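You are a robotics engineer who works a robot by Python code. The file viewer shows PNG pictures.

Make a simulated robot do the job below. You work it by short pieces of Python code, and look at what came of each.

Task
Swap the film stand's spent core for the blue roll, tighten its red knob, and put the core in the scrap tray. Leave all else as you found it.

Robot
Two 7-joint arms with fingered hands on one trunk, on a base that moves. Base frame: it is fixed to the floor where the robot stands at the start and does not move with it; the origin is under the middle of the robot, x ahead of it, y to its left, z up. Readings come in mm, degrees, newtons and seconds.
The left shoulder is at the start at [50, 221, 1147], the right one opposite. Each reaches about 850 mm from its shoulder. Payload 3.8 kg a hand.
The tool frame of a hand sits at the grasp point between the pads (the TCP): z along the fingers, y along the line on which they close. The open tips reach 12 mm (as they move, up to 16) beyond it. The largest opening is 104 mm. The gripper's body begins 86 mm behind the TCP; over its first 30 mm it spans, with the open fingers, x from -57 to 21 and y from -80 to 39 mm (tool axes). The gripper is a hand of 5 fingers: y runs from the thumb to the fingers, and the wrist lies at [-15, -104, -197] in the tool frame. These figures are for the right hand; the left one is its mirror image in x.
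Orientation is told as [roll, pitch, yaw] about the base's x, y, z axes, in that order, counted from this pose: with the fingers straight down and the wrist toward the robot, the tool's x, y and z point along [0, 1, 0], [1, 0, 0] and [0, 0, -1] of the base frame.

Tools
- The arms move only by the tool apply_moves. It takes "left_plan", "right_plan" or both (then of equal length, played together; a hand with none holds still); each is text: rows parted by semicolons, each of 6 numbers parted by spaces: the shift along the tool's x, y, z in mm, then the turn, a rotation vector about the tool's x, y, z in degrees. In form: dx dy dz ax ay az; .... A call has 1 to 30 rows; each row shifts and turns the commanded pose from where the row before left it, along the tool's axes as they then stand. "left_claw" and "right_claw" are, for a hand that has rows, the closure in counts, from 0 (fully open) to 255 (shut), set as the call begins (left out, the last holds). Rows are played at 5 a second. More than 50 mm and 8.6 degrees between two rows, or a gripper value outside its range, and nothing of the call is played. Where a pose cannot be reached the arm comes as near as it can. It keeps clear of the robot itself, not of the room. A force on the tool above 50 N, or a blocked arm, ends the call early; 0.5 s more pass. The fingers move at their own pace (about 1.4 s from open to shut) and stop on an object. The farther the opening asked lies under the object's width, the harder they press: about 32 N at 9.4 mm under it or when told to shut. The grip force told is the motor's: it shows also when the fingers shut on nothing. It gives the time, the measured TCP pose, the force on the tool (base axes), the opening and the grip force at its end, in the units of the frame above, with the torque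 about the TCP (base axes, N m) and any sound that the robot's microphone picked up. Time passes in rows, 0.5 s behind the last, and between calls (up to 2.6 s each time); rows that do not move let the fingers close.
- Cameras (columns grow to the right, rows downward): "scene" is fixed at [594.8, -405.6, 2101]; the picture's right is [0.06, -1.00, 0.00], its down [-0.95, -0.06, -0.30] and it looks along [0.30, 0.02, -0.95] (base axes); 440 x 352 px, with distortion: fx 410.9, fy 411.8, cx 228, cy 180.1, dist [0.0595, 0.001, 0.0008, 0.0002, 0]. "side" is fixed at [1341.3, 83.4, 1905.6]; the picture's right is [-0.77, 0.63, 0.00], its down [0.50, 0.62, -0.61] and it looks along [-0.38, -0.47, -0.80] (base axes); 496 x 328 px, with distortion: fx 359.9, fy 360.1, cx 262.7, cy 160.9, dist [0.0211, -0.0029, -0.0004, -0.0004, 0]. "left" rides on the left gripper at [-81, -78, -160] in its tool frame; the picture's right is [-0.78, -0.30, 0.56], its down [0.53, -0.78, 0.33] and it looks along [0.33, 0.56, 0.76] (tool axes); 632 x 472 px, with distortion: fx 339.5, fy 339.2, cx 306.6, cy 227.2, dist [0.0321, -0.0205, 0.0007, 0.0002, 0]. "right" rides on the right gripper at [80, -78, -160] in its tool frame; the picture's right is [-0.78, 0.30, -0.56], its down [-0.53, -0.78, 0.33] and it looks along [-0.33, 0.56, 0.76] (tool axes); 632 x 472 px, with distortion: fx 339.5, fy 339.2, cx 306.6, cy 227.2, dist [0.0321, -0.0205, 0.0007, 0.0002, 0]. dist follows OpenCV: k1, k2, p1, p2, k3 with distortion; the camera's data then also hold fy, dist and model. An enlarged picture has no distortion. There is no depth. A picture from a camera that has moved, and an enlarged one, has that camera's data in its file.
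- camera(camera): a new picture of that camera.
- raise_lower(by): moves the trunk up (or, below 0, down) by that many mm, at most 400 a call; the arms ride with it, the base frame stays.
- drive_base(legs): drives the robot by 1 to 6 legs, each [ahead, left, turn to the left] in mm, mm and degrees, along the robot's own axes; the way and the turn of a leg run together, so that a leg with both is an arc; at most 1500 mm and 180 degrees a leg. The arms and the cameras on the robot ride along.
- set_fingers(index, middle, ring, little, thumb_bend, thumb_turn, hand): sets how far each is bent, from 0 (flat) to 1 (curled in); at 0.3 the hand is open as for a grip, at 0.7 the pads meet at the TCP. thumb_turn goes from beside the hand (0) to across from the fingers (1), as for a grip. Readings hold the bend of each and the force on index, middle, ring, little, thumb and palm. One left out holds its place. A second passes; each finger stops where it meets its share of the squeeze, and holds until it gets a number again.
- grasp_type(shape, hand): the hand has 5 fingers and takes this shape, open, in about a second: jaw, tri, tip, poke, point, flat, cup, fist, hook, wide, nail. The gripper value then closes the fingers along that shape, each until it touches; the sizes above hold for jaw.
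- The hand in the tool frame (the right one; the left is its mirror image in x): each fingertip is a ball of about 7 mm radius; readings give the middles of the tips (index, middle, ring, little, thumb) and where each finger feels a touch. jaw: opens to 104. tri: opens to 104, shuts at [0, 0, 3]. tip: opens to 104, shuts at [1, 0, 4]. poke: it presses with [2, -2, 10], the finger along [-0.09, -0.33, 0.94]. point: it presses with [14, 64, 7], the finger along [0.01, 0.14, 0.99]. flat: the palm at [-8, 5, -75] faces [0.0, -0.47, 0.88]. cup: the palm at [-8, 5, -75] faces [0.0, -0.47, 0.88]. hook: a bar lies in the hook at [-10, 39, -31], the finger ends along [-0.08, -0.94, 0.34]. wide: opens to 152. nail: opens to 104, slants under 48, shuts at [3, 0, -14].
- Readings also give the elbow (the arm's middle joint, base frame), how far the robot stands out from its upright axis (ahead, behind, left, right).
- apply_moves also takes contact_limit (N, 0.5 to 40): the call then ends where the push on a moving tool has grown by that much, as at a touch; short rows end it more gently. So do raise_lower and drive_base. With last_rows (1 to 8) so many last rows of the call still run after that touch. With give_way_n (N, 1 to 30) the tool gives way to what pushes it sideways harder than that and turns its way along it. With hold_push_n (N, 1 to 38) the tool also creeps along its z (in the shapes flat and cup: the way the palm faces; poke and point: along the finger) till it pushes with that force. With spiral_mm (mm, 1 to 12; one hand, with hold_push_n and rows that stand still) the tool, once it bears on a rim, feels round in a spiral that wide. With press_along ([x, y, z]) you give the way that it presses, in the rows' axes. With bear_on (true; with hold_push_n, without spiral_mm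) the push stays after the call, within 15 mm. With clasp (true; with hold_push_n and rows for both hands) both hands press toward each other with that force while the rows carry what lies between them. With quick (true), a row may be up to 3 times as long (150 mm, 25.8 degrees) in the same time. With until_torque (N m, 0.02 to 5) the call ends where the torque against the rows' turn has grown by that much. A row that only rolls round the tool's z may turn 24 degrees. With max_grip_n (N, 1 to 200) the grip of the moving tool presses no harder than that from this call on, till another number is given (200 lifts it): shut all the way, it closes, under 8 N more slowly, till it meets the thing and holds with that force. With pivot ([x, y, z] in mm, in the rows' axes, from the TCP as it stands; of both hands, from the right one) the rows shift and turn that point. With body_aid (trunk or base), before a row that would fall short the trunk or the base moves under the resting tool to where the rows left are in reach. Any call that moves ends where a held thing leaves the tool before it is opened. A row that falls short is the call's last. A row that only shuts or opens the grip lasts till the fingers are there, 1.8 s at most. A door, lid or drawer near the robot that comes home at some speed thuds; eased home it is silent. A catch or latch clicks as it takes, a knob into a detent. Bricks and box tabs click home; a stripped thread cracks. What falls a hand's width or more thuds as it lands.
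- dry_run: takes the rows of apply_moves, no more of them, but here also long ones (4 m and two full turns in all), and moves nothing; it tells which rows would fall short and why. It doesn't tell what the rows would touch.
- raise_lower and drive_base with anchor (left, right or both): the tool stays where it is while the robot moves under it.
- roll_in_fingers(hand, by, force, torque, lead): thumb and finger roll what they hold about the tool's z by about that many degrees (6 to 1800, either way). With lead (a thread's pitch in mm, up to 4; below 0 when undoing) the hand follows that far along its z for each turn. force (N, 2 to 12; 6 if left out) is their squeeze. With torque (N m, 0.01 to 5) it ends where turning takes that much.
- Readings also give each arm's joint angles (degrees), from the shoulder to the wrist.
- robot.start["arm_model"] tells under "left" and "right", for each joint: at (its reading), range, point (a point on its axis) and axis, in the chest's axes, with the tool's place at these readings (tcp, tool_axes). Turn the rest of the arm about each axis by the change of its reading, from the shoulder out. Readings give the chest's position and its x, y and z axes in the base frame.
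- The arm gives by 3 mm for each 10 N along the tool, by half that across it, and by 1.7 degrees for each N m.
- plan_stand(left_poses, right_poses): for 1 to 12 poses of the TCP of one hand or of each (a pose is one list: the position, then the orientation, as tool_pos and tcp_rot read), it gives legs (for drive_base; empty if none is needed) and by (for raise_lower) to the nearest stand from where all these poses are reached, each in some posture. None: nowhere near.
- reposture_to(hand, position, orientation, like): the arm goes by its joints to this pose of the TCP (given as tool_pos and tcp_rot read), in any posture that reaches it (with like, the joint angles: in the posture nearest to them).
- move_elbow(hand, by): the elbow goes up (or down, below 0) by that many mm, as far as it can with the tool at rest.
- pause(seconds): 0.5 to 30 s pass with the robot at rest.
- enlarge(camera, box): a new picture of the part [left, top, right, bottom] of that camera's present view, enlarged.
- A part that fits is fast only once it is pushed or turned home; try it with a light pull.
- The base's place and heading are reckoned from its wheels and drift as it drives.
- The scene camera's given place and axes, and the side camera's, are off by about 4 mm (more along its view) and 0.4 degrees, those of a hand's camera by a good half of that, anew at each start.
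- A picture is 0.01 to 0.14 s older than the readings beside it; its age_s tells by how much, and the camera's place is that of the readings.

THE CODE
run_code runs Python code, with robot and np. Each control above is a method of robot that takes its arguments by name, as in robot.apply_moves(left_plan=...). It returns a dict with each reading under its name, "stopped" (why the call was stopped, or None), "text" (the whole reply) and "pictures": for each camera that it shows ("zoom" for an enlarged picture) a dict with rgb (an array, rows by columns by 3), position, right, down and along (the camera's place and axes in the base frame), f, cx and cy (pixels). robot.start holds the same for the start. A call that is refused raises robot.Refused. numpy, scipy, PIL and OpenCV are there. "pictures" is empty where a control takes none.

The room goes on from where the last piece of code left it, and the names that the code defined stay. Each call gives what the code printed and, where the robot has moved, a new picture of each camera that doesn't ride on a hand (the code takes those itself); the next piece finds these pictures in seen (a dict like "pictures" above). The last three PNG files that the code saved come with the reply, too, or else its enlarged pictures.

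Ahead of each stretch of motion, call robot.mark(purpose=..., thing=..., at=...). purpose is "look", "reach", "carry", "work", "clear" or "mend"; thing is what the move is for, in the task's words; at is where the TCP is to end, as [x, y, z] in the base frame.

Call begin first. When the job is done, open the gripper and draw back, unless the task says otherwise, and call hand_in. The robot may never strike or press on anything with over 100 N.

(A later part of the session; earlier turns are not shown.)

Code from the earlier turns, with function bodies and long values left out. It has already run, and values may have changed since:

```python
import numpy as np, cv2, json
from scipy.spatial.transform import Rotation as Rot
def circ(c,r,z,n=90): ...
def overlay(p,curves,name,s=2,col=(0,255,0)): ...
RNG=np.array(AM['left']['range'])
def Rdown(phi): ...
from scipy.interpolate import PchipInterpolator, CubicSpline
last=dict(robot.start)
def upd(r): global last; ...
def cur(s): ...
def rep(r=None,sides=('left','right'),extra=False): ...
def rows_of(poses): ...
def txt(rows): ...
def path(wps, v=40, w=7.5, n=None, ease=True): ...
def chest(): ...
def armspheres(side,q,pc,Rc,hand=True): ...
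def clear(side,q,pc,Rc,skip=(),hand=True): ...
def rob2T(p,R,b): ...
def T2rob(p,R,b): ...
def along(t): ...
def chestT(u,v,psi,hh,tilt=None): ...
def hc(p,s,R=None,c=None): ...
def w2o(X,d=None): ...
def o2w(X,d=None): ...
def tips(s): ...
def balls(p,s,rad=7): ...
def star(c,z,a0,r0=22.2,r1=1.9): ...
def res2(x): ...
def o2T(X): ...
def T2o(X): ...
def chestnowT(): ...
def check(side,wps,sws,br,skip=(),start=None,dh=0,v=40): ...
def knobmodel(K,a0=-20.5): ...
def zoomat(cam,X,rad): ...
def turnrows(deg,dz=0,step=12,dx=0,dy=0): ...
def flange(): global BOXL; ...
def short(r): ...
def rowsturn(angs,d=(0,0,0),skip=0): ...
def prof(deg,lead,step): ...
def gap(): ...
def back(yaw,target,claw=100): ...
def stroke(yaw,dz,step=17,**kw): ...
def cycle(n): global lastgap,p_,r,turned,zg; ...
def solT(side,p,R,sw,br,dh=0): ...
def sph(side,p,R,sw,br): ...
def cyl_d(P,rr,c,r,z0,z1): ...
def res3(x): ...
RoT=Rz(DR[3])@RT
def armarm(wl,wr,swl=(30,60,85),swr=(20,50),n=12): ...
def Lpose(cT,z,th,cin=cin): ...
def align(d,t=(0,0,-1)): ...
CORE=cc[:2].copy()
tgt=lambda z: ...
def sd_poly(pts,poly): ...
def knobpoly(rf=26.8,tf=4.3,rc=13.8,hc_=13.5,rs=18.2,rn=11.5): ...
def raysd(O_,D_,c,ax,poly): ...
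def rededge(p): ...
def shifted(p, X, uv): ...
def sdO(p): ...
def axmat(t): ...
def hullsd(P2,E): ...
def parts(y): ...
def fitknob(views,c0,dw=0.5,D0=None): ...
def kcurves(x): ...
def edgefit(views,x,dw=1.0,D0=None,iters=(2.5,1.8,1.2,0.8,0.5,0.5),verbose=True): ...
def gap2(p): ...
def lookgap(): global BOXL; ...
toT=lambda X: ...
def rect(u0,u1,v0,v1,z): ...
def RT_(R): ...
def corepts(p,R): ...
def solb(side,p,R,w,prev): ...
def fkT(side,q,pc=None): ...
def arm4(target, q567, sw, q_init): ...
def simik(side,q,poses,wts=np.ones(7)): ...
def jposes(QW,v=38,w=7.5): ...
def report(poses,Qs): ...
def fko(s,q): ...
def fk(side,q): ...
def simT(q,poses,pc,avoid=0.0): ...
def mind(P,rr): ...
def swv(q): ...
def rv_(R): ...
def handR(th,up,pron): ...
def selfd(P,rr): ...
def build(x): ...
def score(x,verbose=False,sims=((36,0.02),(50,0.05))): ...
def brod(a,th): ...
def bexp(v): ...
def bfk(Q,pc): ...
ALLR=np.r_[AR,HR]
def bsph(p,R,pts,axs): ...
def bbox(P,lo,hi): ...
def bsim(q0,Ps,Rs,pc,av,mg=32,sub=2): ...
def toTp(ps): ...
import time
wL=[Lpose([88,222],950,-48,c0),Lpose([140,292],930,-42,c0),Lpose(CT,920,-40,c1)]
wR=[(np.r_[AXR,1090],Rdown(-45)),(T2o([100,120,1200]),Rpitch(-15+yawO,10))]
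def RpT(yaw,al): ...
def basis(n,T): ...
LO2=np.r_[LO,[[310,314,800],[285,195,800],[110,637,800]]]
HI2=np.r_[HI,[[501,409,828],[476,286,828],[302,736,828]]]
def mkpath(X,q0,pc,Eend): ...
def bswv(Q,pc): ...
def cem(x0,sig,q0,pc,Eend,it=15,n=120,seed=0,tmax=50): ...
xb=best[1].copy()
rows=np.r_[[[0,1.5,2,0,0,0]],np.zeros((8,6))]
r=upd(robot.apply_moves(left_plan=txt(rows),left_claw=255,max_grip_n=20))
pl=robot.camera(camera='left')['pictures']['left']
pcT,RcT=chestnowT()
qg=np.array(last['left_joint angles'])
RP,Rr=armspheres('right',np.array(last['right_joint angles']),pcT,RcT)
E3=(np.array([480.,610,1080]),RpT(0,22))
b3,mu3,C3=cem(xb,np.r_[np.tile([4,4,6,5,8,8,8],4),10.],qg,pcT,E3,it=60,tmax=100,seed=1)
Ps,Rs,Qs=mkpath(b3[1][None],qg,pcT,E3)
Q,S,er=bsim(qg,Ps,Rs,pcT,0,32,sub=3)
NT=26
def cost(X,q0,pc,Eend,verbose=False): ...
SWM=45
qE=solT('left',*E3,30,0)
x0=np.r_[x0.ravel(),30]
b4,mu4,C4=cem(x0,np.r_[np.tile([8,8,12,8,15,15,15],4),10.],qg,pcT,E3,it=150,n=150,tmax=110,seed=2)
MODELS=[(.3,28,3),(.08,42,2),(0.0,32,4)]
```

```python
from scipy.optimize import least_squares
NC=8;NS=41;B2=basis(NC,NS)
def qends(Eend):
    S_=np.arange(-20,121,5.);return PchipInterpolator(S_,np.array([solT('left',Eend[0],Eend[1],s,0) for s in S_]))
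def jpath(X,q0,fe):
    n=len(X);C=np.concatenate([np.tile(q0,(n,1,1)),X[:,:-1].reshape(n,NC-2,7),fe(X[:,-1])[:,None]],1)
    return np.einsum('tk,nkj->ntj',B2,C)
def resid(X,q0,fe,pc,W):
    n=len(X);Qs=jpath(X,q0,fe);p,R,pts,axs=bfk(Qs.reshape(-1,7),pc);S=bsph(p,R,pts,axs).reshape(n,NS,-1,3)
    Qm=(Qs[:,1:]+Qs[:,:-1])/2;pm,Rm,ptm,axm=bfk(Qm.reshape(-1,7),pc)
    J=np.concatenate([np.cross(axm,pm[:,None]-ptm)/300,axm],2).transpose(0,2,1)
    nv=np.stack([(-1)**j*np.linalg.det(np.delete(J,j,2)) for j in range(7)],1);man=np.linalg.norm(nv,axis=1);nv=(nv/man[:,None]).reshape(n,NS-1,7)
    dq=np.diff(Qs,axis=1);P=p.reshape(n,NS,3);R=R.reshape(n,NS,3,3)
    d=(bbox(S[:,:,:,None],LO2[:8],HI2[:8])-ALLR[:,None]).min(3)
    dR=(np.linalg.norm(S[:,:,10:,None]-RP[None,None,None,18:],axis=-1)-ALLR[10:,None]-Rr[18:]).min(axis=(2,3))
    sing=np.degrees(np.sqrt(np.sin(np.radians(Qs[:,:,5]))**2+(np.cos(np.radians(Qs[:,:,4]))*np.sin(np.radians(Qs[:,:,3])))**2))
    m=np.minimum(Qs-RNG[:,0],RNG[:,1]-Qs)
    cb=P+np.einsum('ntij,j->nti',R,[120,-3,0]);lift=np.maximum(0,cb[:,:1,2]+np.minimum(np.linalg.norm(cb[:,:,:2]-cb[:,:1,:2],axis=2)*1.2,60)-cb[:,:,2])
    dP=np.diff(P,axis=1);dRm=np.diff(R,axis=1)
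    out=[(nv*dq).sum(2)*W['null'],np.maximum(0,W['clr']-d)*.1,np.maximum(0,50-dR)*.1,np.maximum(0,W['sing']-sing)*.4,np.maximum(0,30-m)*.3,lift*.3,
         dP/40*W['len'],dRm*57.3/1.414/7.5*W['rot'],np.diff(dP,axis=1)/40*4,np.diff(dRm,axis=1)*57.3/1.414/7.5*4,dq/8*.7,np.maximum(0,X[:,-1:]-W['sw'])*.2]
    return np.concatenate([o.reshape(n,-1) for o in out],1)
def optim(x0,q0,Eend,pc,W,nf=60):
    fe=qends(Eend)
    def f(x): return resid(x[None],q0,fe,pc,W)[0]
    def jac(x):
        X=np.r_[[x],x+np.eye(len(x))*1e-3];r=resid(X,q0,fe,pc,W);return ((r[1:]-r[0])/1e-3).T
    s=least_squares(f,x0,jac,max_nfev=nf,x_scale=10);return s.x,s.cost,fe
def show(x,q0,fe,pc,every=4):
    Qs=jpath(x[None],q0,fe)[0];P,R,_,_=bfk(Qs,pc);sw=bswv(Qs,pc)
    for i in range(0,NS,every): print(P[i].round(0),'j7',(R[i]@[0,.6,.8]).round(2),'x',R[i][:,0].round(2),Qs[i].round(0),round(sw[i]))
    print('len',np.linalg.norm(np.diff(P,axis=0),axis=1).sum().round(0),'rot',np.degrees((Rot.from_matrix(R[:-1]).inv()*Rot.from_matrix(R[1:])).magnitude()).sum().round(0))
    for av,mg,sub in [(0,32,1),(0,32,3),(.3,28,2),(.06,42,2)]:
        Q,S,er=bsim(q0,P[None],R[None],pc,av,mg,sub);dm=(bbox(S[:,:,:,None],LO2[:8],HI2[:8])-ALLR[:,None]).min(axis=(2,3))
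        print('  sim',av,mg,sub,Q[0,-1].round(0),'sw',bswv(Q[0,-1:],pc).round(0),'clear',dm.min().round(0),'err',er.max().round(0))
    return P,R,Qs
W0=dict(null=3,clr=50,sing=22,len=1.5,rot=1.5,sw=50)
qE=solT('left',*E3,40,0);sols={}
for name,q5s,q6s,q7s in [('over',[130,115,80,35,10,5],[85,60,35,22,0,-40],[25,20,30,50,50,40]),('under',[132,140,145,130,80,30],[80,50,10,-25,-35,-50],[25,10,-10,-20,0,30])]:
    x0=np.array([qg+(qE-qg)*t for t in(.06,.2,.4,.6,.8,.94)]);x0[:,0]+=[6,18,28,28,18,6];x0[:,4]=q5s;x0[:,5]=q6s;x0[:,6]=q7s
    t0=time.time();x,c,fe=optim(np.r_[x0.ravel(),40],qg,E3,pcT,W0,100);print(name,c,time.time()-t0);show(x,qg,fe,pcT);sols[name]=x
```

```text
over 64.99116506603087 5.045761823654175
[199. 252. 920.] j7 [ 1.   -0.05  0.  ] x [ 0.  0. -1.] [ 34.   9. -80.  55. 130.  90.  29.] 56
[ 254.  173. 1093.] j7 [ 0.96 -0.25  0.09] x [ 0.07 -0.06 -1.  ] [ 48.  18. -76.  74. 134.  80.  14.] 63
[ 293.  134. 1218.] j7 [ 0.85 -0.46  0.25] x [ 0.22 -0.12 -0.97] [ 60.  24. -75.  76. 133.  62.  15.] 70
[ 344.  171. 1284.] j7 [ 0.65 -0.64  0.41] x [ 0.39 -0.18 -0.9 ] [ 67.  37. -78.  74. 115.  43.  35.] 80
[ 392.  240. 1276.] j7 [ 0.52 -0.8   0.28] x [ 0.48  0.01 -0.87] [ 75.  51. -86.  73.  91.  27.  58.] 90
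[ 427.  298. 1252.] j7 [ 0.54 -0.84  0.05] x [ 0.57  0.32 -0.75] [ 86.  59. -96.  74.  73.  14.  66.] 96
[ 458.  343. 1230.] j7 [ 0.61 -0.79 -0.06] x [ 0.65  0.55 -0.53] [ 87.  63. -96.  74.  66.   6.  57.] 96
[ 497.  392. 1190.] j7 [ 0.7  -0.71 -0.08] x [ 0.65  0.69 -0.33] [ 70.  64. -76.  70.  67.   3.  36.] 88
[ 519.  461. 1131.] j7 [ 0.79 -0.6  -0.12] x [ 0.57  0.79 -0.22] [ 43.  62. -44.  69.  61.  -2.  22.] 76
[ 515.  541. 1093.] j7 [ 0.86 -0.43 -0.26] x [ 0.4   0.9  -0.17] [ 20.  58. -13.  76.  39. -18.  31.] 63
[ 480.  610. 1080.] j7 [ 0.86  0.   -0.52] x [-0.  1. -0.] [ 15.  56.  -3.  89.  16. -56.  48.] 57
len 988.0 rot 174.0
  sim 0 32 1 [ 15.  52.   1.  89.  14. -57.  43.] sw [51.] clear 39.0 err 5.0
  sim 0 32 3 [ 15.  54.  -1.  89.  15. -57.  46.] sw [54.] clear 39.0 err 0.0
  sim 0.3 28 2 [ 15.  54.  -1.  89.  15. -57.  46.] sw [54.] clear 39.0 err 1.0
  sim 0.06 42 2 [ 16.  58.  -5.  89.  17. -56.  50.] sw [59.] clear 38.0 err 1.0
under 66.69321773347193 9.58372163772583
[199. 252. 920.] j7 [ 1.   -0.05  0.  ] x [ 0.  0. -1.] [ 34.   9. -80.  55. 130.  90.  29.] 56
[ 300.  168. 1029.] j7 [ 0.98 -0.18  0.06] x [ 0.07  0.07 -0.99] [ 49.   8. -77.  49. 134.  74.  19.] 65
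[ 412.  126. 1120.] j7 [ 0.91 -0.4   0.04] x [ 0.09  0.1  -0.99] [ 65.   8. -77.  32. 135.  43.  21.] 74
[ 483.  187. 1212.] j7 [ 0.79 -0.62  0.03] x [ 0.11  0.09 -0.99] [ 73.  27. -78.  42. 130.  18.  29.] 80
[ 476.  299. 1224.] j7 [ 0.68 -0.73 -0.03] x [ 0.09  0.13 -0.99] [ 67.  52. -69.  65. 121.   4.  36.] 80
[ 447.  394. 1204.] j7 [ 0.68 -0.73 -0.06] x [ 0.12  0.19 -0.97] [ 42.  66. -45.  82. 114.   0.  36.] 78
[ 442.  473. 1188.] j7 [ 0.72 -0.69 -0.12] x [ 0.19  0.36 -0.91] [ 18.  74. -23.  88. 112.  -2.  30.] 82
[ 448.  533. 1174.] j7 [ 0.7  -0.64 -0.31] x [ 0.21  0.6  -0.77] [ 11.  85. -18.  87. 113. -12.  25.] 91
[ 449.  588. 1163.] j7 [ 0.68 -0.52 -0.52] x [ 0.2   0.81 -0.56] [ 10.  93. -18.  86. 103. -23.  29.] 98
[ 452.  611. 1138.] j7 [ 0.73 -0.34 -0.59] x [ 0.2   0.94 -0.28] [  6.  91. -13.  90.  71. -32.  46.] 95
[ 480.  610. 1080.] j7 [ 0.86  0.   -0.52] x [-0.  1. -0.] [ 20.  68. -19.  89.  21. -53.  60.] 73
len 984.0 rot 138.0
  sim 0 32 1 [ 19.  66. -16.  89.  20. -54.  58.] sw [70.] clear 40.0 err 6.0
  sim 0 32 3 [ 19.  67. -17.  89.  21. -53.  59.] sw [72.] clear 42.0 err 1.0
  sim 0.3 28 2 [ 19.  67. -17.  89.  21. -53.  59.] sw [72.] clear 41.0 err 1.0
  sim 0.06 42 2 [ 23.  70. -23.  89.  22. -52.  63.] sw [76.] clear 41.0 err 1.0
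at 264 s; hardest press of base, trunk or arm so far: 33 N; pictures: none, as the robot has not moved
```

```python
_res=resid
def resid(X,q0,fe,pc,W):
    r=_res(X,q0,fe,pc,W);Qs=jpath(X,q0,fe);p,R,_,_=bfk(Qs.reshape(-1,7),pc);P=p.reshape(len(X),NS,3)
    return np.c_[r,np.maximum(0,W.get('vmin',0)-P[:,:,1])*.03,np.maximum(0,P[:,:,2]-1260)*.02]
def resample(P,R,v=44,w=7.8):
    Rr_=Rot.from_matrix(R);t=np.linspace(0,1,len(P));tt=np.linspace(0,1,600)
    from scipy.interpolate import CubicSpline
    fp=CubicSpline(t,P);fr=CubicSpline(t,(Rr_[len(P)//2].inv()*Rr_).as_rotvec());R0_=Rr_[len(P)//2]
    pp=fp(tt);rr=R0_*Rot.from_rotvec(fr(tt))
    ds=np.maximum(np.linalg.norm(np.diff(pp,axis=0),axis=1)/v,np.degrees((rr[:-1].inv()*rr[1:]).magnitude())/w);s=np.r_[0,np.cumsum(ds)]
    n=int(np.ceil(s[-1]+1.5));wt=np.ones(n);wt[0]=.35;wt[1]=.8;wt[-1]=.45;wt[-2]=.85
    ti=np.interp(np.r_[0,np.cumsum(wt)]/wt.sum()*s[-1],s,tt)
    return fp(ti),(R0_*Rot.from_rotvec(fr(ti))).as_matrix()
def robust(P,R,q0,pc,n=60,seed=0):
    rng=np.random.default_rng(seed);out=[]
    for av,mg,sub in [(0,32,2),(.3,28,2),(.08,40,3)]:
        ok=0;sw=[];cl=[]
        for dsw in(-8,0,8):
            q=solT('left',P[0],R[0],swv(q0)+dsw,1)
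            ramp=np.linspace(0,1,len(P))[None,:,None]**.5
            Pp=P[None]+rng.normal(0,5,(n,1,3))*ramp;Rp=bexp((np.radians(rng.normal(0,1.5,(n,1,3)))*ramp).reshape(-1,3)+1e-9).reshape(n,-1,3,3)@R[None]
            Q,S,er=bsim(q,Pp,Rp,pc,av,mg,sub);g=Q[:,-1,5]<0;dm=(bbox(S[:,:,:,None],LO2[:8],HI2[:8])-ALLR[:,None]).min(axis=(1,2,3));s_=bswv(Q[:,-1],pc)
            out.append(f'{g.mean():.2f} sw{np.percentile(s_,10):.0f}-{np.percentile(s_,90):.0f} c{dm.min():.0f}')
    print(out)
cands={}
for nm,W in [('a',dict(W0,vmin=215,sing=25)),('b',dict(W0,vmin=215,sing=32,sw=45)),('c',dict(W0,vmin=170,sing=32,sw=45))]:
    x,c,fe=optim(sols['over'],qg,E3,pcT,W,100);print(nm,c);P,R,Qs=show(x,qg,fe,pcT);Pn,Rn=resample(P,R);print(len(Pn)-1,'rows');robust(Pn,Rn,qg,pcT);cands[nm]=(x,Pn,Rn)
```

```text
a 62.499447772582684
[199. 252. 920.] j7 [ 1.   -0.05  0.  ] x [ 0.  0. -1.] [ 34.   9. -80.  55. 130.  90.  29.] 56
[ 200.  224. 1082.] j7 [ 0.9  -0.42  0.06] x [ 0.07  0.01 -1.  ] [ 44.  34. -81.  98. 133.  79.  11.] 68
[ 213.  211. 1215.] j7 [ 0.73 -0.65  0.22] x [ 0.24 -0.06 -0.97] [ 55.  47. -78. 109. 133.  59.   9.] 77
[ 260.  235. 1281.] j7 [ 0.54 -0.75  0.38] x [ 0.44 -0.14 -0.89] [ 61.  56. -76. 102. 115.  41.  27.] 83
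[ 324.  275. 1267.] j7 [ 0.44 -0.85  0.28] x [ 0.57  0.02 -0.82] [ 67.  63. -79.  92.  88.  26.  50.] 89
[ 377.  317. 1237.] j7 [ 0.47 -0.88  0.07] x [ 0.65  0.29 -0.7 ] [ 77.  67. -87.  86.  68.  15.  62.] 93
[ 427.  358. 1216.] j7 [ 0.57 -0.82 -0.04] x [ 0.7   0.51 -0.49] [ 79.  69. -89.  82.  60.   8.  57.] 94
[ 482.  403. 1186.] j7 [ 0.69 -0.72 -0.06] x [ 0.68  0.67 -0.29] [ 65.  67. -72.  75.  63.   5.  36.] 88
[ 513.  462. 1132.] j7 [ 0.78 -0.61 -0.12] x [ 0.59  0.79 -0.19] [ 42.  63. -43.  71.  60.  -2.  21.] 76
[ 513.  540. 1095.] j7 [ 0.86 -0.43 -0.26] x [ 0.41  0.9  -0.15] [ 20.  59. -13.  77.  39. -18.  30.] 63
[ 480.  610. 1080.] j7 [ 0.86  0.   -0.52] x [-0.  1. -0.] [ 15.  56.  -4.  89.  16. -56.  48.] 57
len 942.0 rot 180.0
  sim 0 32 1 [ 15.  52.   1.  89.  14. -57.  44.] sw [51.] clear 45.0 err 8.0
  sim 0 32 3 [ 15.  54.  -2.  89.  15. -57.  46.] sw [54.] clear 45.0 err 1.0
  sim 0.3 28 2 [ 15.  54.  -2.  89.  15. -57.  46.] sw [54.] clear 45.0 err 1.0
  sim 0.06 42 2 [ 15.  57.  -5.  89.  16. -56.  49.] sw [58.] clear 45.0 err 1.0
27 rows
['0.98 sw44-84 c33', '0.77 sw46-102 c19', '0.13 sw72-108 c17', '1.00 sw54-82 c39', '0.77 sw44-102 c14', '0.45 sw54-105 c13', '1.00 sw44-79 c37', '0.98 sw43-76 c28', '0.77 sw45-102 c20']
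b 69.49403517359734
[199. 252. 920.] j7 [ 1.   -0.05  0.  ] x [ 0.  0. -1.] [ 34.   9. -80.  55. 130.  90.  29.] 56
[ 202.  224. 1083.] j7 [ 0.91 -0.41  0.06] x [ 0.07  0.   -1.  ] [ 44.  34. -80.  97. 133.  79.  11.] 68
[ 215.  214. 1220.] j7 [ 0.73 -0.63  0.24] x [ 0.26 -0.07 -0.96] [ 55.  47. -78. 109. 133.  61.   9.] 76
[ 260.  243. 1289.] j7 [ 0.54 -0.73  0.43] x [ 0.49 -0.15 -0.86] [ 61.  57. -76. 103. 112.  44.  27.] 83
[ 316.  280. 1276.] j7 [ 0.4  -0.85  0.34] x [ 0.65 -0.   -0.76] [ 68.  63. -81.  92.  82.  31.  51.] 90
[ 368.  315. 1246.] j7 [ 0.41 -0.91  0.12] x [ 0.74  0.25 -0.62] [ 80.  67. -91.  85.  59.  20.  67.] 95
[ 423.  350. 1230.] j7 [ 0.52 -0.86 -0.  ] x [ 0.78  0.48 -0.4 ] [ 85.  68. -94.  80.  49.  12.  63.] 95
[ 480.  391. 1205.] j7 [ 0.66 -0.75 -0.02] x [ 0.74  0.65 -0.17] [ 70.  66. -76.  74.  54.   7.  40.] 89
[ 511.  447. 1154.] j7 [ 0.77 -0.64 -0.07] x [ 0.63  0.77 -0.08] [ 44.  63. -44.  72.  54.  -1.  21.] 76
[ 513.  530. 1110.] j7 [ 0.87 -0.45 -0.22] x [ 0.44  0.89 -0.09] [ 20.  57. -11.  78.  35. -18.  28.] 61
[ 480.  610. 1080.] j7 [ 0.86 -0.   -0.52] x [-0.  1. -0.] [ 15.  53.  -1.  89.  15. -57.  45.] 53
len 951.0 rot 192.0
  sim 0 32 1 [ 15.  49.   3.  89.  13. -58.  40.] sw [47.] clear 44.0 err 8.0
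  sim 0 32 3 [ 15.  51.   1.  89.  14. -57.  43.] sw [50.] clear 44.0 err 1.0
  sim 0.3 28 2 [ 15.  51.   1.  89.  14. -58.  43.] sw [50.] clear 44.0 err 1.0
  sim 0.06 42 2 [ 15.  54.  -2.  89.  15. -57.  46.] sw [55.] clear 44.0 err 1.0
29 rows
['1.00 sw40-80 c34', '0.90 sw34-76 c-25', '0.23 sw51-103 c19', '1.00 sw51-77 c38', '0.93 sw30-70 c24', '0.65 sw35-102 c21', '1.00 sw41-76 c36', '1.00 sw37-70 c33', '0.93 sw32-74 c-42']
c 69.48765121531507
[199. 252. 920.] j7 [ 1.   -0.05  0.  ] x [ 0.  0. -1.] [ 34.   9. -80.  55. 130.  90.  29.] 56
[ 201.  221. 1082.] j7 [ 0.91 -0.41  0.06] x [ 0.07  0.   -1.  ] [ 44.  33. -81.  97. 133.  79.  11.] 67
[ 212.  211. 1218.] j7 [ 0.73 -0.64  0.24] x [ 0.25 -0.07 -0.97] [ 54.  46. -78. 108. 133.  61.   9.] 76
[ 257.  240. 1288.] j7 [ 0.53 -0.73  0.43] x [ 0.49 -0.15 -0.86] [ 61.  56. -77. 103. 112.  44.  27.] 83
[ 315.  277. 1276.] j7 [ 0.39 -0.85  0.34] x [ 0.65 -0.01 -0.76] [ 69.  63. -81.  92.  82.  31.  51.] 90
[ 366.  312. 1246.] j7 [ 0.4  -0.91  0.11] x [ 0.74  0.25 -0.62] [ 81.  67. -92.  85.  59.  20.  67.] 95
[ 422.  348. 1231.] j7 [ 0.52 -0.86 -0.  ] x [ 0.79  0.47 -0.4 ] [ 85.  68. -94.  81.  49.  12.  63.] 96
[ 480.  390. 1206.] j7 [ 0.65 -0.76 -0.02] x [ 0.74  0.65 -0.17] [ 70.  66. -77.  74.  54.   7.  40.] 89
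[ 511.  445. 1154.] j7 [ 0.77 -0.64 -0.07] x [ 0.63  0.77 -0.08] [ 44.  63. -44.  72.  54.  -1.  21.] 76
[ 513.  529. 1110.] j7 [ 0.87 -0.45 -0.22] x [ 0.44  0.89 -0.09] [ 20.  57. -11.  78.  35. -18.  28.] 61
[ 480.  610. 1080.] j7 [ 0.86 -0.   -0.52] x [-0.  1. -0.] [ 15.  53.  -1.  89.  15. -57.  45.] 53
len 953.0 rot 193.0
  sim 0 32 1 [ 15.  49.   3.  89.  13. -58.  40.] sw [47.] clear 44.0 err 8.0
  sim 0 32 3 [ 15.  51.   1.  89.  14. -57.  43.] sw [50.] clear 44.0 err 1.0
  sim 0.3 28 2 [ 15.  51.   1.  89.  14. -58.  43.] sw [50.] clear 44.0 err 1.0
  sim 0.06 42 2 [ 15.  54.  -2.  89.  15. -57.  46.] sw [55.] clear 44.0 err 1.0
29 rows
['1.00 sw40-80 c34', '0.92 sw34-76 c-17', '0.22 sw52-103 c19', '1.00 sw51-77 c38', '0.95 sw29-70 c24', '0.65 sw37-102 c21', '1.00 sw41-76 c36', '1.00 sw37-70 c33', '0.92 sw33-80 c8']
at 264 s; hardest press of base, trunk or arm so far: 33 N; pictures: none, as the robot has not moved
```

```python
def toOdo(P,R): return [(T2o(p),RoT@r) for p,r in zip(P,R)]
def rowsT(P,R):
    ps=toOdo(P,R);return rows_of(ps)
for nm in 'ab':
    x,Pn,Rn=cands[nm];rows=rowsT(Pn,Rn);r=robot.dry_run(left_plan=txt(rows));print(nm,len(rows),np.linalg.norm(rows[:,:3],axis=1).max(),np.linalg.norm(rows[:,3:],axis=1).max());print(r['text']);print([k for k in r])
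print(toOdo(Pn,Rn)[0],cur('left'))
```

```text
a 27 44.03346961083002 7.805916781231073
every row is in reach
left fingertips at the last pose, as now bent (base frame): [[1312.0, -393.0, 1083.0], [1317.0, -378.0, 1083.0], [1322.0, -362.0, 1087.0], [1320.0, -345.0, 1097.0], [1268.0, -372.0, 1065.0]]
['stopped', 'text', 'every row is in reach', 'left fingertips at the last pose, as now bent (base frame)', 'pictures']
b 29 43.15757427187927 7.651072612993458
every row is in reach
left fingertips at the last pose, as now bent (base frame): [[1312.0, -393.0, 1084.0], [1317.0, -378.0, 1084.0], [1322.0, -362.0, 1088.0], [1319.0, -345.0, 1097.0], [1267.0, -372.0, 1065.0]]
['stopped', 'text', 'every row is in reach', 'left fingertips at the last pose, as now bent (base frame)', 'pictures']
(array([ 902.59, -615.19,  919.17]), array([[ 0.  ,  0.87,  0.49],
       [ 0.  ,  0.49, -0.87],
       [-1.  ,  0.  , -0.  ]])) (array([ 903. , -617.7,  919.5]), array([[ 0.  ,  0.87,  0.49],
       [ 0.  ,  0.49, -0.87],
       [-1.  ,  0.  , -0.  ]]))
at 267 s; hardest press of base, trunk or arm so far: 33 N; pictures: scene, side
```

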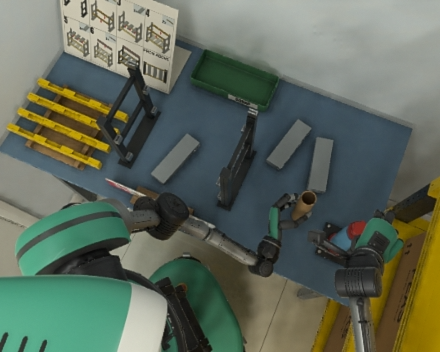

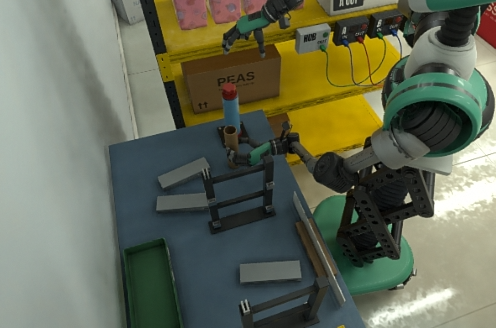

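```python
pT0,RT0=o2T(cur('left')[0]),RoT.T@cur('left')[1]
plain=[(pT0,RT0),(pT0+[15,0,90],RT0),(np.array([330,330,1200.]),handR(-30,0,-40) if False else (Rot.from_matrix(RT0)*Rot.from_rotvec(.4*(Rot.from_matrix(RT0).inv()*Rot.from_matrix(E3[1])).as_rotvec())).as_matrix()),(np.array([460,520,1190.]),(Rot.from_matrix(RT0)*Rot.from_rotvec(.8*(Rot.from_matrix(RT0).inv()*Rot.from_matrix(E3[1])).as_rotvec())).as_matrix()),E3]
ps=path(plain,44,7.8);Pp=np.array([a for a,b in ps]);Rp=np.array([b for a,b in ps])
print(bsim(qg,Pp[None],Rp[None],pcT,0,32,3)[0][0,-1].round(0))
print(robot.dry_run(left_plan=txt(rowsT(Pp,Rp)))['text'])
x,Pn,Rn=cands['b'];t=np.linspace(0,1,len(Pn));bump=np.sin(np.pi*t)
for ax,nm in[(np.array([0,0,1.]),'yaw'),(np.array([-.8,-.6,0]),'pitch')]:
    for d in(-8,-4,4,8):
        R2=np.array([Rot.from_rotvec(ax*d*b,degrees=True).as_matrix()@R for b,R in zip(bump,Rn)])
        sm=[bsim(qg,Pn[None],R2[None],pcT,av,mg,2)[0][0,-1,4].round(0) for av,mg in[(0,32),(.3,28),(.08,40)]]
        print(nm,d,sm,robot.dry_run(left_plan=txt(rowsT(Pn,R2)))['text'].split('\n')[0][:200])
```

```text
[  26.   15.   30.   90.  160.   60. -168.]
left hand would fall short: row 16, 17, 19 (row 16: joint 5, 7 at its end (1 is at the shoulder); short by 32.0 mm and 5.0 degrees; another posture of the arm reaches the last pose; with body_aid the robot looks for a place from which the rows are in reach)
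left fingertips at the last pose, as now bent (base frame): [[1311.0, -391.0, 1083.0], [1317.0, -376.0, 1083.0], [1322.0, -359.0, 1087.0], [1319.0, -342.0, 1096.0], [1268.0, -369.0, 1065.0]]
yaw -8 [np.float64(16.0), np.float64(16.0), np.float64(18.0)] every row is in reach
yaw -4 [np.float64(15.0), np.float64(15.0), np.float64(17.0)] every row is in reach
yaw 4 [np.float64(10.0), np.float64(10.0), np.float64(12.0)] every row is in reach
yaw 8 [np.float64(160.0), np.float64(160.0), np.float64(160.0)] every row is in reach
pitch -8 [np.float64(25.0), np.float64(25.0), np.float64(26.0)] every row is in reach
pitch -4 [np.float64(22.0), np.float64(22.0), np.float64(23.0)] every row is in reach
pitch 4 [np.float64(160.0), np.float64(160.0), np.float64(160.0)] every row is in reach
pitch 8 [np.float64(160.0), np.float64(160.0), np.float64(160.0)] every row is in reach
at 273 s; hardest press of base, trunk or arm so far: 33 N; pictures: scene, side
```

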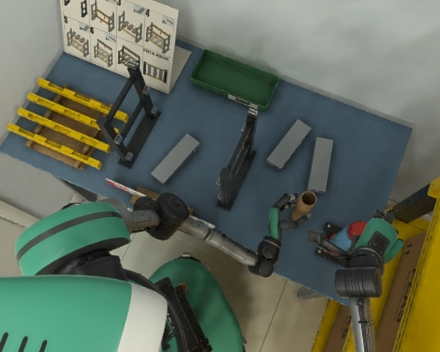

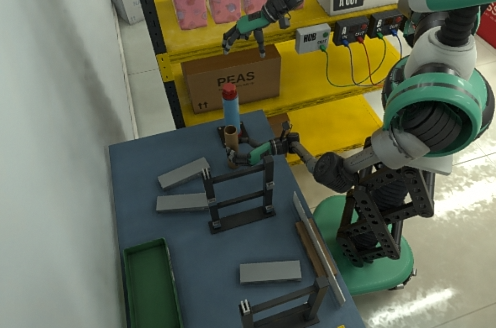

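```python
def pert(Rn,dy,dp,bump): return np.array([Rot.from_rotvec(np.array([0,0,1.])*dy*b+np.array([-.8,-.6,0])*dp*b,degrees=True).as_matrix()@R for b,R in zip(bump,Rn)])
for nm in 'ab':
    x,Pn,Rn=cands[nm];t=np.linspace(0,1,len(Pn));bump=np.sin(np.pi*t)
    G=[(dy,dp) for dp in range(4,-25,-4) for dy in range(-16,13,4)]
    RR=np.array([pert(Rn,a,b,bump) for a,b in G]);PP=np.tile(Pn,(len(G),1,1))
    for av,mg in[(0,32),(.08,40)]:
        Q,S,er=bsim(qg,PP,RR,pcT,av,mg,3);s=bswv(Q[:,-1],pcT);s[Q[:,-1,5]>0]=-1;print(nm,av);print(s.round(0).reshape(-1,8).astype(int))
for pT_,al in[((565,610,1080),22),((562,620,950),16),((560,622,825),10)]:
    for sw in(20,40,55,70,85,100):
        q=solT('left',np.array(pT_)-[85,0,0],RpT(0,al),sw,0);print(pT_,sw,q.round(0),clear('left',q,pcT+[85,0,0],RcT,skip=('core','table','trayN','trayF')),(RcT@fk('left',q)[2][3]+pcT+[85,0,0]).round(0))
```

```text
a 0
[[ 68  78  71  -1  -1  -1  -1  -1]
 [ 83  76  69  62  53  -1  -1  -1]
 [ 94  91  88  84  80  -1  -1  -1]
 [101  99  96  94  91  -1  -1  -1]
 [112 105  97  84  86  -1  -1  -1]
 [ 79  83  87  93  -1  -1  -1  -1]
 [ 95  97  -1  -1  -1  -1  -1  -1]
 [102  -1  -1  -1  -1  -1  -1  -1]]
a 0.08
[[ 65  58  54  37  -1  -1  -1  -1]
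 [ 85  80  74  68  60  -1  -1  -1]
 [ 95  92  89  87  83  -1  -1  -1]
 [102 100  97  95  92  -1  -1  -1]
 [ 34  65  66  75  88  -1  -1  -1]
 [ 84  86  90  93  -1  -1  -1  -1]
 [ 93  95  97  -1  -1  -1  -1  -1]
 [ 97 100  -1  -1  -1  -1  -1  -1]]
b 0
[[ 60  -1  -1  -1  -1  -1  -1  -1]
 [ 71  65  60  55  49  40  -1  -1]
 [ 89  86  83  80  77  71  -1  -1]
 [ 97  95  93  92  91  88  -1  -1]
 [105 102 100  99  97  83  -1  -1]
 [ 52  53  42  67  85  -1  -1  -1]
 [ 85  86  89  93  -1  -1  -1  -1]
 [ 95  97 101  -1  -1  -1  -1  -1]]
b 0.08
[[ 49  43  37  37 -61  -1  -1  -1]
 [ 76  71  66  62  57  47  -1  -1]
 [ 90  88  85  83  81  75  -1  -1]
 [ 98  96  94  93  92  89  -1  -1]
 [104 103 102 100  98  87  -1  -1]
 [ 58  62  68  78  88  -1  -1  -1]
 [ 85  87  90  93  -1  -1  -1  -1]
 [ 92  94  97 100  -1  -1  -1  -1]]
(565, 610, 1080) 20 [ 20.  30.  18.  89.   3. -60.  20.] (15, 'wall') [ 102.  717. 1102.]
(565, 610, 1080) 40 [ 16.  44.   7.  89.  10. -59.  35.] (9, 'frameL') [ 114.  775. 1136.]
(565, 610, 1080) 55 [ 15.  55.  -2.  89.  15. -57.  47.] (7, 'frameL') [ 125.  808. 1173.]
(565, 610, 1080) 70 [ 19.  66. -16.  89.  20. -54.  58.] (15, 'wall') [ 137.  830. 1217.]
(565, 610, 1080) 85 [ 35.  76. -41.  89.  24. -50.  70.] (16, 'wall') [ 148.  840. 1265.]
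(565, 610, 1080) 100 [  85.   80. -101.   89.   27.  -46.   82.] (16, 'wall') [ 159.  837. 1315.]
(562, 620, 950) 20 [ 17.  26.  18.  74.   3. -48.  20.] (16, 'wall') [  87.  710. 1090.]
(562, 620, 950) 40 [ 15.  39.   4.  74.   9. -47.  35.] (3, 'frameL') [ 102.  758. 1116.]
(562, 620, 950) 55 [ 15.  48.  -8.  74.  13. -45.  47.] (7, 'frameL') [ 116.  785. 1144.]
(562, 620, 950) 70 [ 19.  57. -23.  74.  17. -43.  59.] (10, 'frameL') [ 133.  804. 1178.]
(562, 620, 950) 85 [ 30.  65. -45.  74.  20. -40.  71.] (16, 'wall') [ 150.  812. 1216.]
(562, 620, 950) 100 [ 52.  70. -76.  74.  22. -37.  84.] (16, 'wall') [ 167.  808. 1255.]
(560, 622, 825) 20 [ 26.  26.  12.  43.   3. -30.  20.] (17, 'wall') [ 115.  683. 1107.]
(560, 622, 825) 40 [ 26.  34.  -6.  43.  10. -30.  34.] (17, 'wall') [ 124.  709. 1120.]
(560, 622, 825) 55 [ 28.  39. -21.  43.  14. -29.  44.] (17, 'wall') [ 134.  723. 1134.]
(560, 622, 825) 70 [ 31.  45. -37.  43.  19. -27.  55.] (17, 'wall') [ 146.  733. 1151.]
(560, 622, 825) 85 [ 37.  49. -55.  43.  23. -25.  66.] (17, 'wall') [ 158.  737. 1169.]
(560, 622, 825) 100 [ 46.  51. -75.  43.  27. -23.  77.] (17, 'wall') [ 170.  735. 1188.]
at 273 s; hardest press of base, trunk or arm so far: 33 N; pictures: none, as the robot has not moved
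```

```python
def frc(q,pc):
    p,R,pts,axs=bfk(q[None],pc);S=bsph(p,R,pts,axs)[0];d=bbox(S[:,None],LO2[:4],HI2[:4])-ALLR[:,None];return round(d[:,2:].min()),round(d[:,:2].min())
for du in(45,60,85):
    print('drive',du)
    for pT_,al in[((560,590,1150),25),((560,600,1050),18),((560,600,950),13),((560,600,880),10),((560,600,825),10)]:
        o=[]
        for sw in(10,25,40,55,70,85,100):
            q=solT('left',np.array(pT_)-[du,0,0],RpT(0,al),sw,0)
            o.append(None if q is None else frc(q,pcT+[du,0,0]))
        print('  ',pT_,'q4',None if q is None else q[3].round(0),o)
```

```text
drive 45
   (560, 590, 1150) q4 83.0 [(75, 100), (46, 139), (48, 139), (45, 139), (73, 139), (117, 139), (164, 139)]
   (560, 600, 1050) q4 73.0 [(74, 92), (44, 92), (38, 92), (37, 92), (51, 92), (84, 92), (124, 92)]
   (560, 600, 950) q4 57.0 [(79, 79), (56, 79), (47, 78), (52, 79), (48, 80), (61, 82), (86, 84)]
   (560, 600, 880) q4 37.0 [(90, 84), (80, 83), (78, 83), (83, 83), (80, 84), (78, 85), (83, 87)]
   (560, 600, 825) q4 None [None, None, None, None, None, None, None]
drive 60
   (560, 590, 1150) q4 87.0 [(70, 100), (36, 139), (38, 139), (36, 139), (69, 139), (116, 139), (166, 139)]
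   (560, 600, 1050) q4 78.0 [(68, 92), (34, 92), (26, 92), (25, 92), (44, 92), (82, 92), (126, 92)]
   (560, 600, 950) q4 63.0 [(74, 79), (45, 79), (32, 79), (37, 79), (34, 81), (53, 83), (84, 85)]
   (560, 600, 880) q4 46.0 [(81, 84), (63, 83), (55, 83), (59, 84), (56, 85), (58, 86), (70, 88)]
   (560, 600, 825) q4 20.0 [(103, 79), (103, 83), (105, 83), (111, 83), (115, 84), (108, 85), (104, 86)]
drive 85
   (560, 590, 1150) q4 94.0 [(63, 100), (23, 139), (23, 139), (24, 139), (64, 139), (115, 139), (169, 139)]
   (560, 600, 1050) q4 86.0 [(62, 92), (20, 92), (9, 92), (8, 92), (36, 92), (81, 92), (129, 92)]
   (560, 600, 950) q4 72.0 [(68, 79), (31, 79), (11, 79), (15, 79), (17, 81), (47, 84), (84, 87)]
   (560, 600, 880) q4 58.0 [(72, 84), (44, 83), (28, 83), (32, 84), (27, 86), (37, 88), (59, 90)]
   (560, 600, 825) q4 42.0 [(79, 84), (62, 83), (54, 83), (54, 84), (56, 86), (53, 88), (58, 91)]
at 273 s; hardest press of base, trunk or arm so far: 33 N; pictures: none, as the robot has not moved
```

```python
E3=(np.array([487.,610,1060]),RpT(0,18))
_res2=resid
def resid(X,q0,fe,pc,W): return np.c_[_res2(X,q0,fe,pc,W),np.maximum(0,W.get('swmin',0)-X[:,-1:])*.3]
def robust2(P,R,q0,pc,n=80,seed=0,sd=2.5):
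    rng=np.random.default_rng(seed);out=[]
    for av,mg,sub in [(0,32,3),(.08,40,2)]:
        for dsw in(-8,0,8):
            q=solT('left',P[0],R[0],swv(q0)+dsw,1);ramp=np.linspace(0,1,len(P))[None,:,None]**.5
            Pp=P[None]+rng.normal(0,5,(n,1,3))*ramp;Rp=bexp((np.radians(rng.normal(0,sd,(n,1,3)))*ramp).reshape(-1,3)+1e-9).reshape(n,-1,3,3)@R[None]
            Q,S,er=bsim(q,Pp,Rp,pc,av,mg,sub);g=Q[:,-1,5]<0;dm=(bbox(S[:,:,:,None],LO2[:8],HI2[:8])-ALLR[:,None]).min(axis=(1,2,3));s_=bswv(Q[:,-1],pc)
            out.append(f'{g.mean():.2f} sw{np.percentile(s_,10):.0f}-{np.percentile(s_,90):.0f} c{dm.min():.0f} dq{np.percentile(np.abs(np.diff(Q,axis=1)).max((1,2)),80):.0f}')
    print(out)
for nm,st,W in [('d',cands['b'][0],dict(W0,vmin=215,sing=30,sw=110,swmin=88)),('e',cands['b'][0],dict(W0,vmin=215,sing=42,sw=110,swmin=88)),('f',sols['under'],dict(W0,vmin=215,sing=35,sw=110,swmin=88))]:
    x,c,fe=optim(st,qg,E3,pcT,W,150);print(nm,c);P,R,Qs=show(x,qg,fe,pcT);Pn,Rn=resample(P,R);print(len(Pn)-1,'rows');robust2(Pn,Rn,qg,pcT);cands[nm]=(x,Pn,Rn)
```

```text
d 43.10785138761612
[199. 252. 920.] j7 [ 1.   -0.05  0.  ] x [ 0.  0. -1.] [ 34.   9. -80.  55. 130.  90.  29.] 56
[ 204.  222. 1055.] j7 [ 0.93 -0.35  0.05] x [ 0.08  0.07 -0.99] [ 43.  30. -81.  91. 133.  82.   9.] 66
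[ 207.  211. 1183.] j7 [ 0.81 -0.55  0.2 ] x [ 0.28  0.06 -0.96] [ 53.  42. -80. 107. 134.  71.   0.] 74
[ 242.  223. 1266.] j7 [ 0.64 -0.67  0.39] x [ 0.5  -0.03 -0.87] [ 60.  52. -79. 105. 123.  53.  10.] 81
[ 300.  268. 1283.] j7 [ 0.5  -0.77  0.4 ] x [ 0.62 -0.   -0.78] [ 65.  62. -80.  98. 103.  38.  30.] 88
[ 343.  340. 1254.] j7 [ 0.47 -0.84  0.27] x [ 0.67  0.14 -0.73] [ 69.  72. -84.  94.  82.  29.  50.] 94
[ 373.  409. 1210.] j7 [ 0.52 -0.85  0.06] x [ 0.65  0.35 -0.67] [ 72.  81. -88.  94.  65.  21.  62.] 99
[ 413.  461. 1171.] j7 [ 0.64 -0.75 -0.17] x [ 0.55  0.6  -0.58] [ 75.  84. -89.  93.  59.   6.  63.] 99
[ 446.  507. 1136.] j7 [ 0.73 -0.56 -0.39] x [ 0.4   0.81 -0.42] [ 77.  84. -88.  90.  56. -13.  62.] 97
[ 470.  559. 1100.] j7 [ 0.79 -0.31 -0.53] x [ 0.22  0.95 -0.23] [ 77.  81. -88.  87.  46. -29.  66.] 97
[ 487.  609. 1060.] j7 [ 0.82 -0.   -0.58] x [ 0.  1. -0.] [ 75.  77. -90.  83.  33. -44.  75.] 98
len 892.0 rot 163.0
  sim 0 32 1 [ 76.  77. -91.  83.  33. -44.  75.] sw [99.] clear 44.0 err 5.0
  sim 0 32 3 [ 75.  77. -90.  83.  33. -44.  75.] sw [98.] clear 44.0 err 0.0
  sim 0.3 28 2 [ 76.  77. -91.  83.  33. -44.  75.] sw [99.] clear 44.0 err 1.0
  sim 0.06 42 2 [ 80.  77. -95.  83.  33. -44.  76.] sw [100.] clear 44.0 err 1.0
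25 rows
['0.56 sw75-117 c-42 dq156', '0.53 sw90-115 c-36 dq138', '0.46 sw6-116 c-42 dq193', '0.61 sw68-113 c-42 dq192', '0.61 sw87-115 c-26 dq160', '0.50 sw51-113 c-42 dq136']
e 44.88168433403477
[199. 252. 920.] j7 [ 1.   -0.05  0.  ] x [ 0.  0. -1.] [ 34.   9. -80.  55. 130.  90.  29.] 56
[ 218.  221. 1034.] j7 [ 0.96 -0.25  0.07] x [ 0.09  0.04 -1.  ] [ 42.  23. -81.  81. 131.  85.  14.] 64
[ 221.  225. 1158.] j7 [ 0.92 -0.35  0.19] x [ 0.23  0.07 -0.97] [ 49.  35. -79. 101. 132.  83.   0.] 69
[ 256.  264. 1249.] j7 [ 0.84 -0.45  0.3 ] x [ 0.38  0.09 -0.92] [ 56.  51. -76. 112. 135.  72.  -3.] 78
[ 302.  326. 1290.] j7 [ 0.77 -0.52  0.36] x [ 0.49  0.13 -0.86] [ 59.  67. -75. 114. 132.  57.   3.] 86
[ 351.  398. 1265.] j7 [ 0.73 -0.56  0.38] x [ 0.58  0.22 -0.79] [ 57.  78. -76. 108. 117.  50.  17.] 95
[ 386.  466. 1213.] j7 [ 0.67 -0.66  0.34] x [ 0.65  0.3  -0.69] [ 54.  83. -80.  96.  93.  46.  38.] 104
[ 418.  523. 1166.] j7 [ 0.62 -0.77  0.16] x [ 0.66  0.41 -0.63] [ 56.  85. -83.  83.  67.  39.  61.] 108
[ 462.  570. 1126.] j7 [ 0.71 -0.69 -0.13] x [ 0.53  0.65 -0.55] [ 60.  86. -83.  77.  47.  22.  75.] 107
[ 485.  594. 1097.] j7 [ 0.82 -0.41 -0.4 ] x [ 0.29  0.9  -0.33] [ 65.  85. -82.  83.  40. -10.  74.] 101
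[ 487.  609. 1060.] j7 [ 0.82 -0.   -0.58] x [ 0.  1. -0.] [ 68.  77. -82.  83.  32. -45.  74.] 96
len 868.0 rot 147.0
  sim 0 32 1 [ 65.  77. -78.  83.  32. -46.  73.] sw [95.] clear 44.0 err 3.0
  sim 0 32 3 [ 68.  77. -81.  83.  32. -45.  73.] sw [96.] clear 44.0 err 0.0
  sim 0.3 28 2 [ 68.  77. -81.  83.  32. -45.  73.] sw [96.] clear 44.0 err 1.0
  sim 0.06 42 2 [ 74.  77. -88.  83.  33. -45.  75.] sw [98.] clear 44.0 err 1.0
27 rows
['0.55 sw69-115 c-28 dq126', '0.57 sw83-116 c1 dq111', '0.54 sw66-117 c-33 dq185', '0.61 sw76-116 c-40 dq117', '0.74 sw74-114 c-36 dq140', '0.61 sw78-114 c-42 dq110']
f 42.85943499921821
[199. 252. 920.] j7 [ 1.   -0.05  0.  ] x [ 0.  0. -1.] [ 34.   9. -80.  55. 130.  90.  29.] 56
[ 298.  209. 1032.] j7 [ 1.   -0.02  0.08] x [ 0.08  0.   -1.  ] [ 47.   9. -75.  53. 134.  84.  21.] 62
[ 398.  195. 1123.] j7 [ 0.99 -0.01  0.17] x [ 0.17  0.04 -0.98] [ 60.   6. -73.  35. 134.  72.  20.] 67
[ 479.  212. 1197.] j7 [ 0.96 -0.2   0.2 ] x [ 0.22  0.07 -0.97] [ 67.  17. -74.  38. 134.  52.  19.] 74
[ 516.  258. 1237.] j7 [ 0.87 -0.48  0.13] x [ 0.24  0.18 -0.95] [ 72.  36. -77.  51. 134.  27.  17.] 82
[ 521.  332. 1242.] j7 [ 0.75 -0.66 -0.06] x [ 0.24  0.35 -0.9 ] [ 78.  52. -81.  58. 134.   3.  15.] 87
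[ 512.  411. 1231.] j7 [ 0.65 -0.71 -0.27] x [ 0.23  0.53 -0.82] [ 85.  63. -88.  61. 130. -17.  15.] 91
[ 501.  474. 1207.] j7 [ 0.6  -0.63 -0.48] x [ 0.21  0.71 -0.67] [ 94.  68. -96.  63. 117. -30.  21.] 93
[ 497.  529. 1169.] j7 [ 0.63 -0.43 -0.64] x [ 0.14  0.88 -0.45] [ 101.   71. -105.   68.   96.  -36.   35.] 96
[ 491.  573. 1122.] j7 [ 0.71 -0.2  -0.67] x [ 0.08  0.97 -0.22] [ 102.   75. -111.   77.   68.  -39.   55.] 99
[ 487.  610. 1060.] j7 [ 0.82  0.   -0.58] x [-0.  1. -0.] [  96.   76. -115.   83.   35.  -42.   81.] 106
len 905.0 rot 139.0
  sim 0 32 1 [ 102.   75. -123.   83.   35.  -41.   83.] sw [108.] clear 44.0 err 2.0
  sim 0 32 3 [  97.   75. -117.   83.   35.  -42.   81.] sw [106.] clear 45.0 err 0.0
  sim 0.3 28 2 [  99.   75. -119.   83.   35.  -41.   82.] sw [107.] clear 45.0 err 0.0
  sim 0.06 42 2 [  96.   76. -116.   83.   35.  -42.   81.] sw [106.] clear 44.0 err 1.0
26 rows
['0.99 sw97-118 c-12 dq22', '0.94 sw94-117 c-42 dq22', '0.89 sw96-118 c-42 dq34', '0.95 sw93-114 c-42 dq22', '0.94 sw95-115 c-42 dq20', '0.94 sw96-114 c-35 dq20']
at 273 s; hardest press of base, trunk or arm so far: 33 N; pictures: none, as the robot has not moved
```

```python
def sim1(side,q,poses):
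    q=np.array(q,float);pc,Rc=chest();p0,R0_,_,_=fk(side,q)
    for (a,Ra),(b,Rb) in zip(poses[:-1],poses[1:]):
        for t in(.25,.5,.75,1,1):
            pt=Rc.T@(a+(b-a)*t-pc);Rt=Rc.T@cv2.Rodrigues(cv2.Rodrigues(Rb@Ra.T)[0]*t)[0]@Ra;p,R,pts,axs=fk(side,q)
            J=np.r_[np.cross(axs,p-pts).T/300,axs.T];e=np.r_[(pt-p)/300,cv2.Rodrigues(Rt@R.T)[0].ravel()];q=q+np.degrees(np.linalg.pinv(J)@e)
    return q
print(sim1('right',[85.0,22.5,-95.8,74.8,58.5,-54.4,52.0],path([(np.array([808.3,-744.0,1047.8]),Rdown(-46.4))]+wR,30)).round(1),last['right_joint angles'])
E3=(np.array([487.,610,1060]),RpT(0,18))
for nm,st,W in [('g',cands['b'][0],dict(W0,vmin=215,sing=40,sw=20)),('h',cands['b'][0],dict(W0,vmin=215,sing=52,sw=10))]:
    x,c,fe=optim(st,qg,E3,pcT,W,200);print(nm,c);P,R,Qs=show(x,qg,fe,pcT);Pn,Rn=resample(P,R);print(len(Pn)-1,'rows');robust2(Pn,Rn,qg,pcT,sd=1.5);cands[nm]=(x,Pn,Rn)
```

```text
[ 96.1  40.4 -88.8 102.   62.5 -58.4  47.3] [96.5, 39.5, -89.2, 102.5, 61.0, -60.2, 50.4]
g 91.53498393962818
[199. 252. 920.] j7 [ 1.   -0.05  0.  ] x [ 0.  0. -1.] [ 34.   9. -80.  55. 130.  90.  29.] 56
[ 193.  219. 1102.] j7 [ 0.89 -0.43  0.16] x [ 0.15 -0.04 -0.99] [ 45.  33. -82.  97. 128.  81.  13.] 69
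[ 194.  213. 1243.] j7 [ 0.67 -0.63  0.39] x [ 0.39 -0.15 -0.91] [ 56.  46. -81. 108. 122.  63.  13.] 78
[ 223.  248. 1304.] j7 [ 0.37 -0.75  0.55] x [ 0.68 -0.18 -0.71] [ 66.  59. -83. 104.  97.  48.  31.] 88
[ 288.  286. 1274.] j7 [ 0.24 -0.91  0.34] x [ 0.85  0.03 -0.53] [ 76.  66. -90.  93.  68.  34.  50.] 94
[ 364.  298. 1245.] j7 [ 0.35 -0.93  0.08] x [ 0.91  0.31 -0.28] [ 87.  65. -97.  84.  51.  19.  54.] 96
[ 420.  290. 1255.] j7 [ 0.47 -0.88  0.02] x [0.88 0.47 0.03] [ 86.  60. -91.  77.  45.   9.  42.] 92
[ 470.  314. 1250.] j7 [ 0.59 -0.8   0.11] x [0.78 0.6  0.19] [ 66.  56. -63.  72.  45.   6.  19.] 77
[ 507.  402. 1201.] j7 [ 0.76 -0.64  0.1 ] x [0.62 0.76 0.18] [ 37.  50. -24.  75.  41.  -2.   4.] 56
[ 502.  505. 1142.] j7 [ 0.9  -0.42 -0.14] x [0.42 0.9  0.02] [ 19.  41.   5.  86.  25. -27.  11.] 37
[ 487.  610. 1060.] j7 [ 0.82  0.   -0.58] x [-0.  1. -0.] [ 21.  36.  12.  83.   8. -60.  25.] 29
len 1054.0 rot 230.0
  sim 0 32 1 [ 22.  32.  15.  83.   6. -61.  21.] sw [23.] clear 41.0 err 9.0
  sim 0 32 3 [ 21.  34.  13.  83.   7. -61.  23.] sw [26.] clear 42.0 err 1.0
  sim 0.3 28 2 [ 21.  35.  13.  83.   7. -61.  24.] sw [26.] clear 42.0 err 2.0
  sim 0.06 42 2 [ 21.  37.  11.  83.   9. -60.  26.] sw [30.] clear 42.0 err 2.0
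34 rows
['1.00 sw26-54 c23 dq19', '0.99 sw11-38 c27 dq20', '0.62 sw9-97 c12 dq33', '1.00 sw23-53 c30 dq19', '1.00 sw16-42 c29 dq20', '0.97 sw4-38 c17 dq24']
h 121.6950023654889
[199. 252. 920.] j7 [ 1.   -0.05  0.  ] x [ 0.  0. -1.] [ 34.   9. -80.  55. 130.  90.  29.] 56
[ 184.  217. 1125.] j7 [ 0.87 -0.43  0.26] x [ 0.24 -0.08 -0.97] [ 46.  33. -84.  97. 123.  82.  14.] 70
[ 168.  223. 1274.] j7 [ 0.56 -0.59  0.58] x [ 0.56 -0.24 -0.8 ] [ 59.  46. -85. 107. 109.  68.  17.] 80
[ 173.  270. 1325.] j7 [ 0.12 -0.73  0.67] x [ 0.84 -0.29 -0.46] [ 71.  61. -90. 105.  78.  56.  37.] 92
[ 233.  310. 1275.] j7 [-0.02 -0.94  0.34] x [ 0.97 -0.09 -0.21] [ 83.  71. -97.  97.  47.  43.  52.] 97
[ 312.  296. 1241.] j7 [ 0.15 -0.99  0.06] x [0.98 0.16 0.13] [  90.   68. -100.   91.   33.   25.   48.] 97
[ 358.  249. 1254.] j7 [ 0.3  -0.95  0.02] x [0.84 0.27 0.47] [ 85.  59. -89.  85.  30.  10.  29.] 90
[ 406.  256. 1259.] j7 [ 0.44 -0.89  0.15] x [0.69 0.44 0.57] [ 61.  52. -58.  81.  27.   5.   9.] 72
[ 459.  351. 1215.] j7 [ 0.69 -0.71  0.16] x [0.58 0.67 0.46] [ 33.  45. -20.  84.  22.  -5.  -0.] 49
[ 466.  476. 1156.] j7 [ 0.91 -0.41 -0.09] x [0.42 0.89 0.17] [ 16.  32.   8.  96.  12. -31.   8.] 30
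[ 487.  610. 1060.] j7 [ 0.82  0.   -0.58] x [-0.  1. -0.] [ 23.  30.  17.  83.   4. -61.  19.] 20
len 1164.0 rot 278.0
  sim 0 32 1 [ 25.  26.  21.  83.   1. -61.  14.] sw [13.] clear 39.0 err 10.0
  sim 0 32 3 [ 24.  28.  19.  83.   3. -61.  17.] sw [17.] clear 40.0 err 1.0
  sim 0.3 28 2 [ 24.  28.  19.  83.   3. -61.  17.] sw [17.] clear 40.0 err 2.0
  sim 0.06 42 2 [ 23.  30.  17.  83.   5. -61.  19.] sw [20.] clear 40.0 err 2.0
39 rows
['1.00 sw18-43 c25 dq18', '1.00 sw3-26 c32 dq19', '1.00 sw-9-14 c35 dq22', '1.00 sw14-41 c29 dq18', '1.00 sw8-32 c32 dq18', '1.00 sw-1-23 c31 dq20']
at 273 s; hardest press of base, trunk or arm so far: 33 N; pictures: none, as the robot has not moved
```

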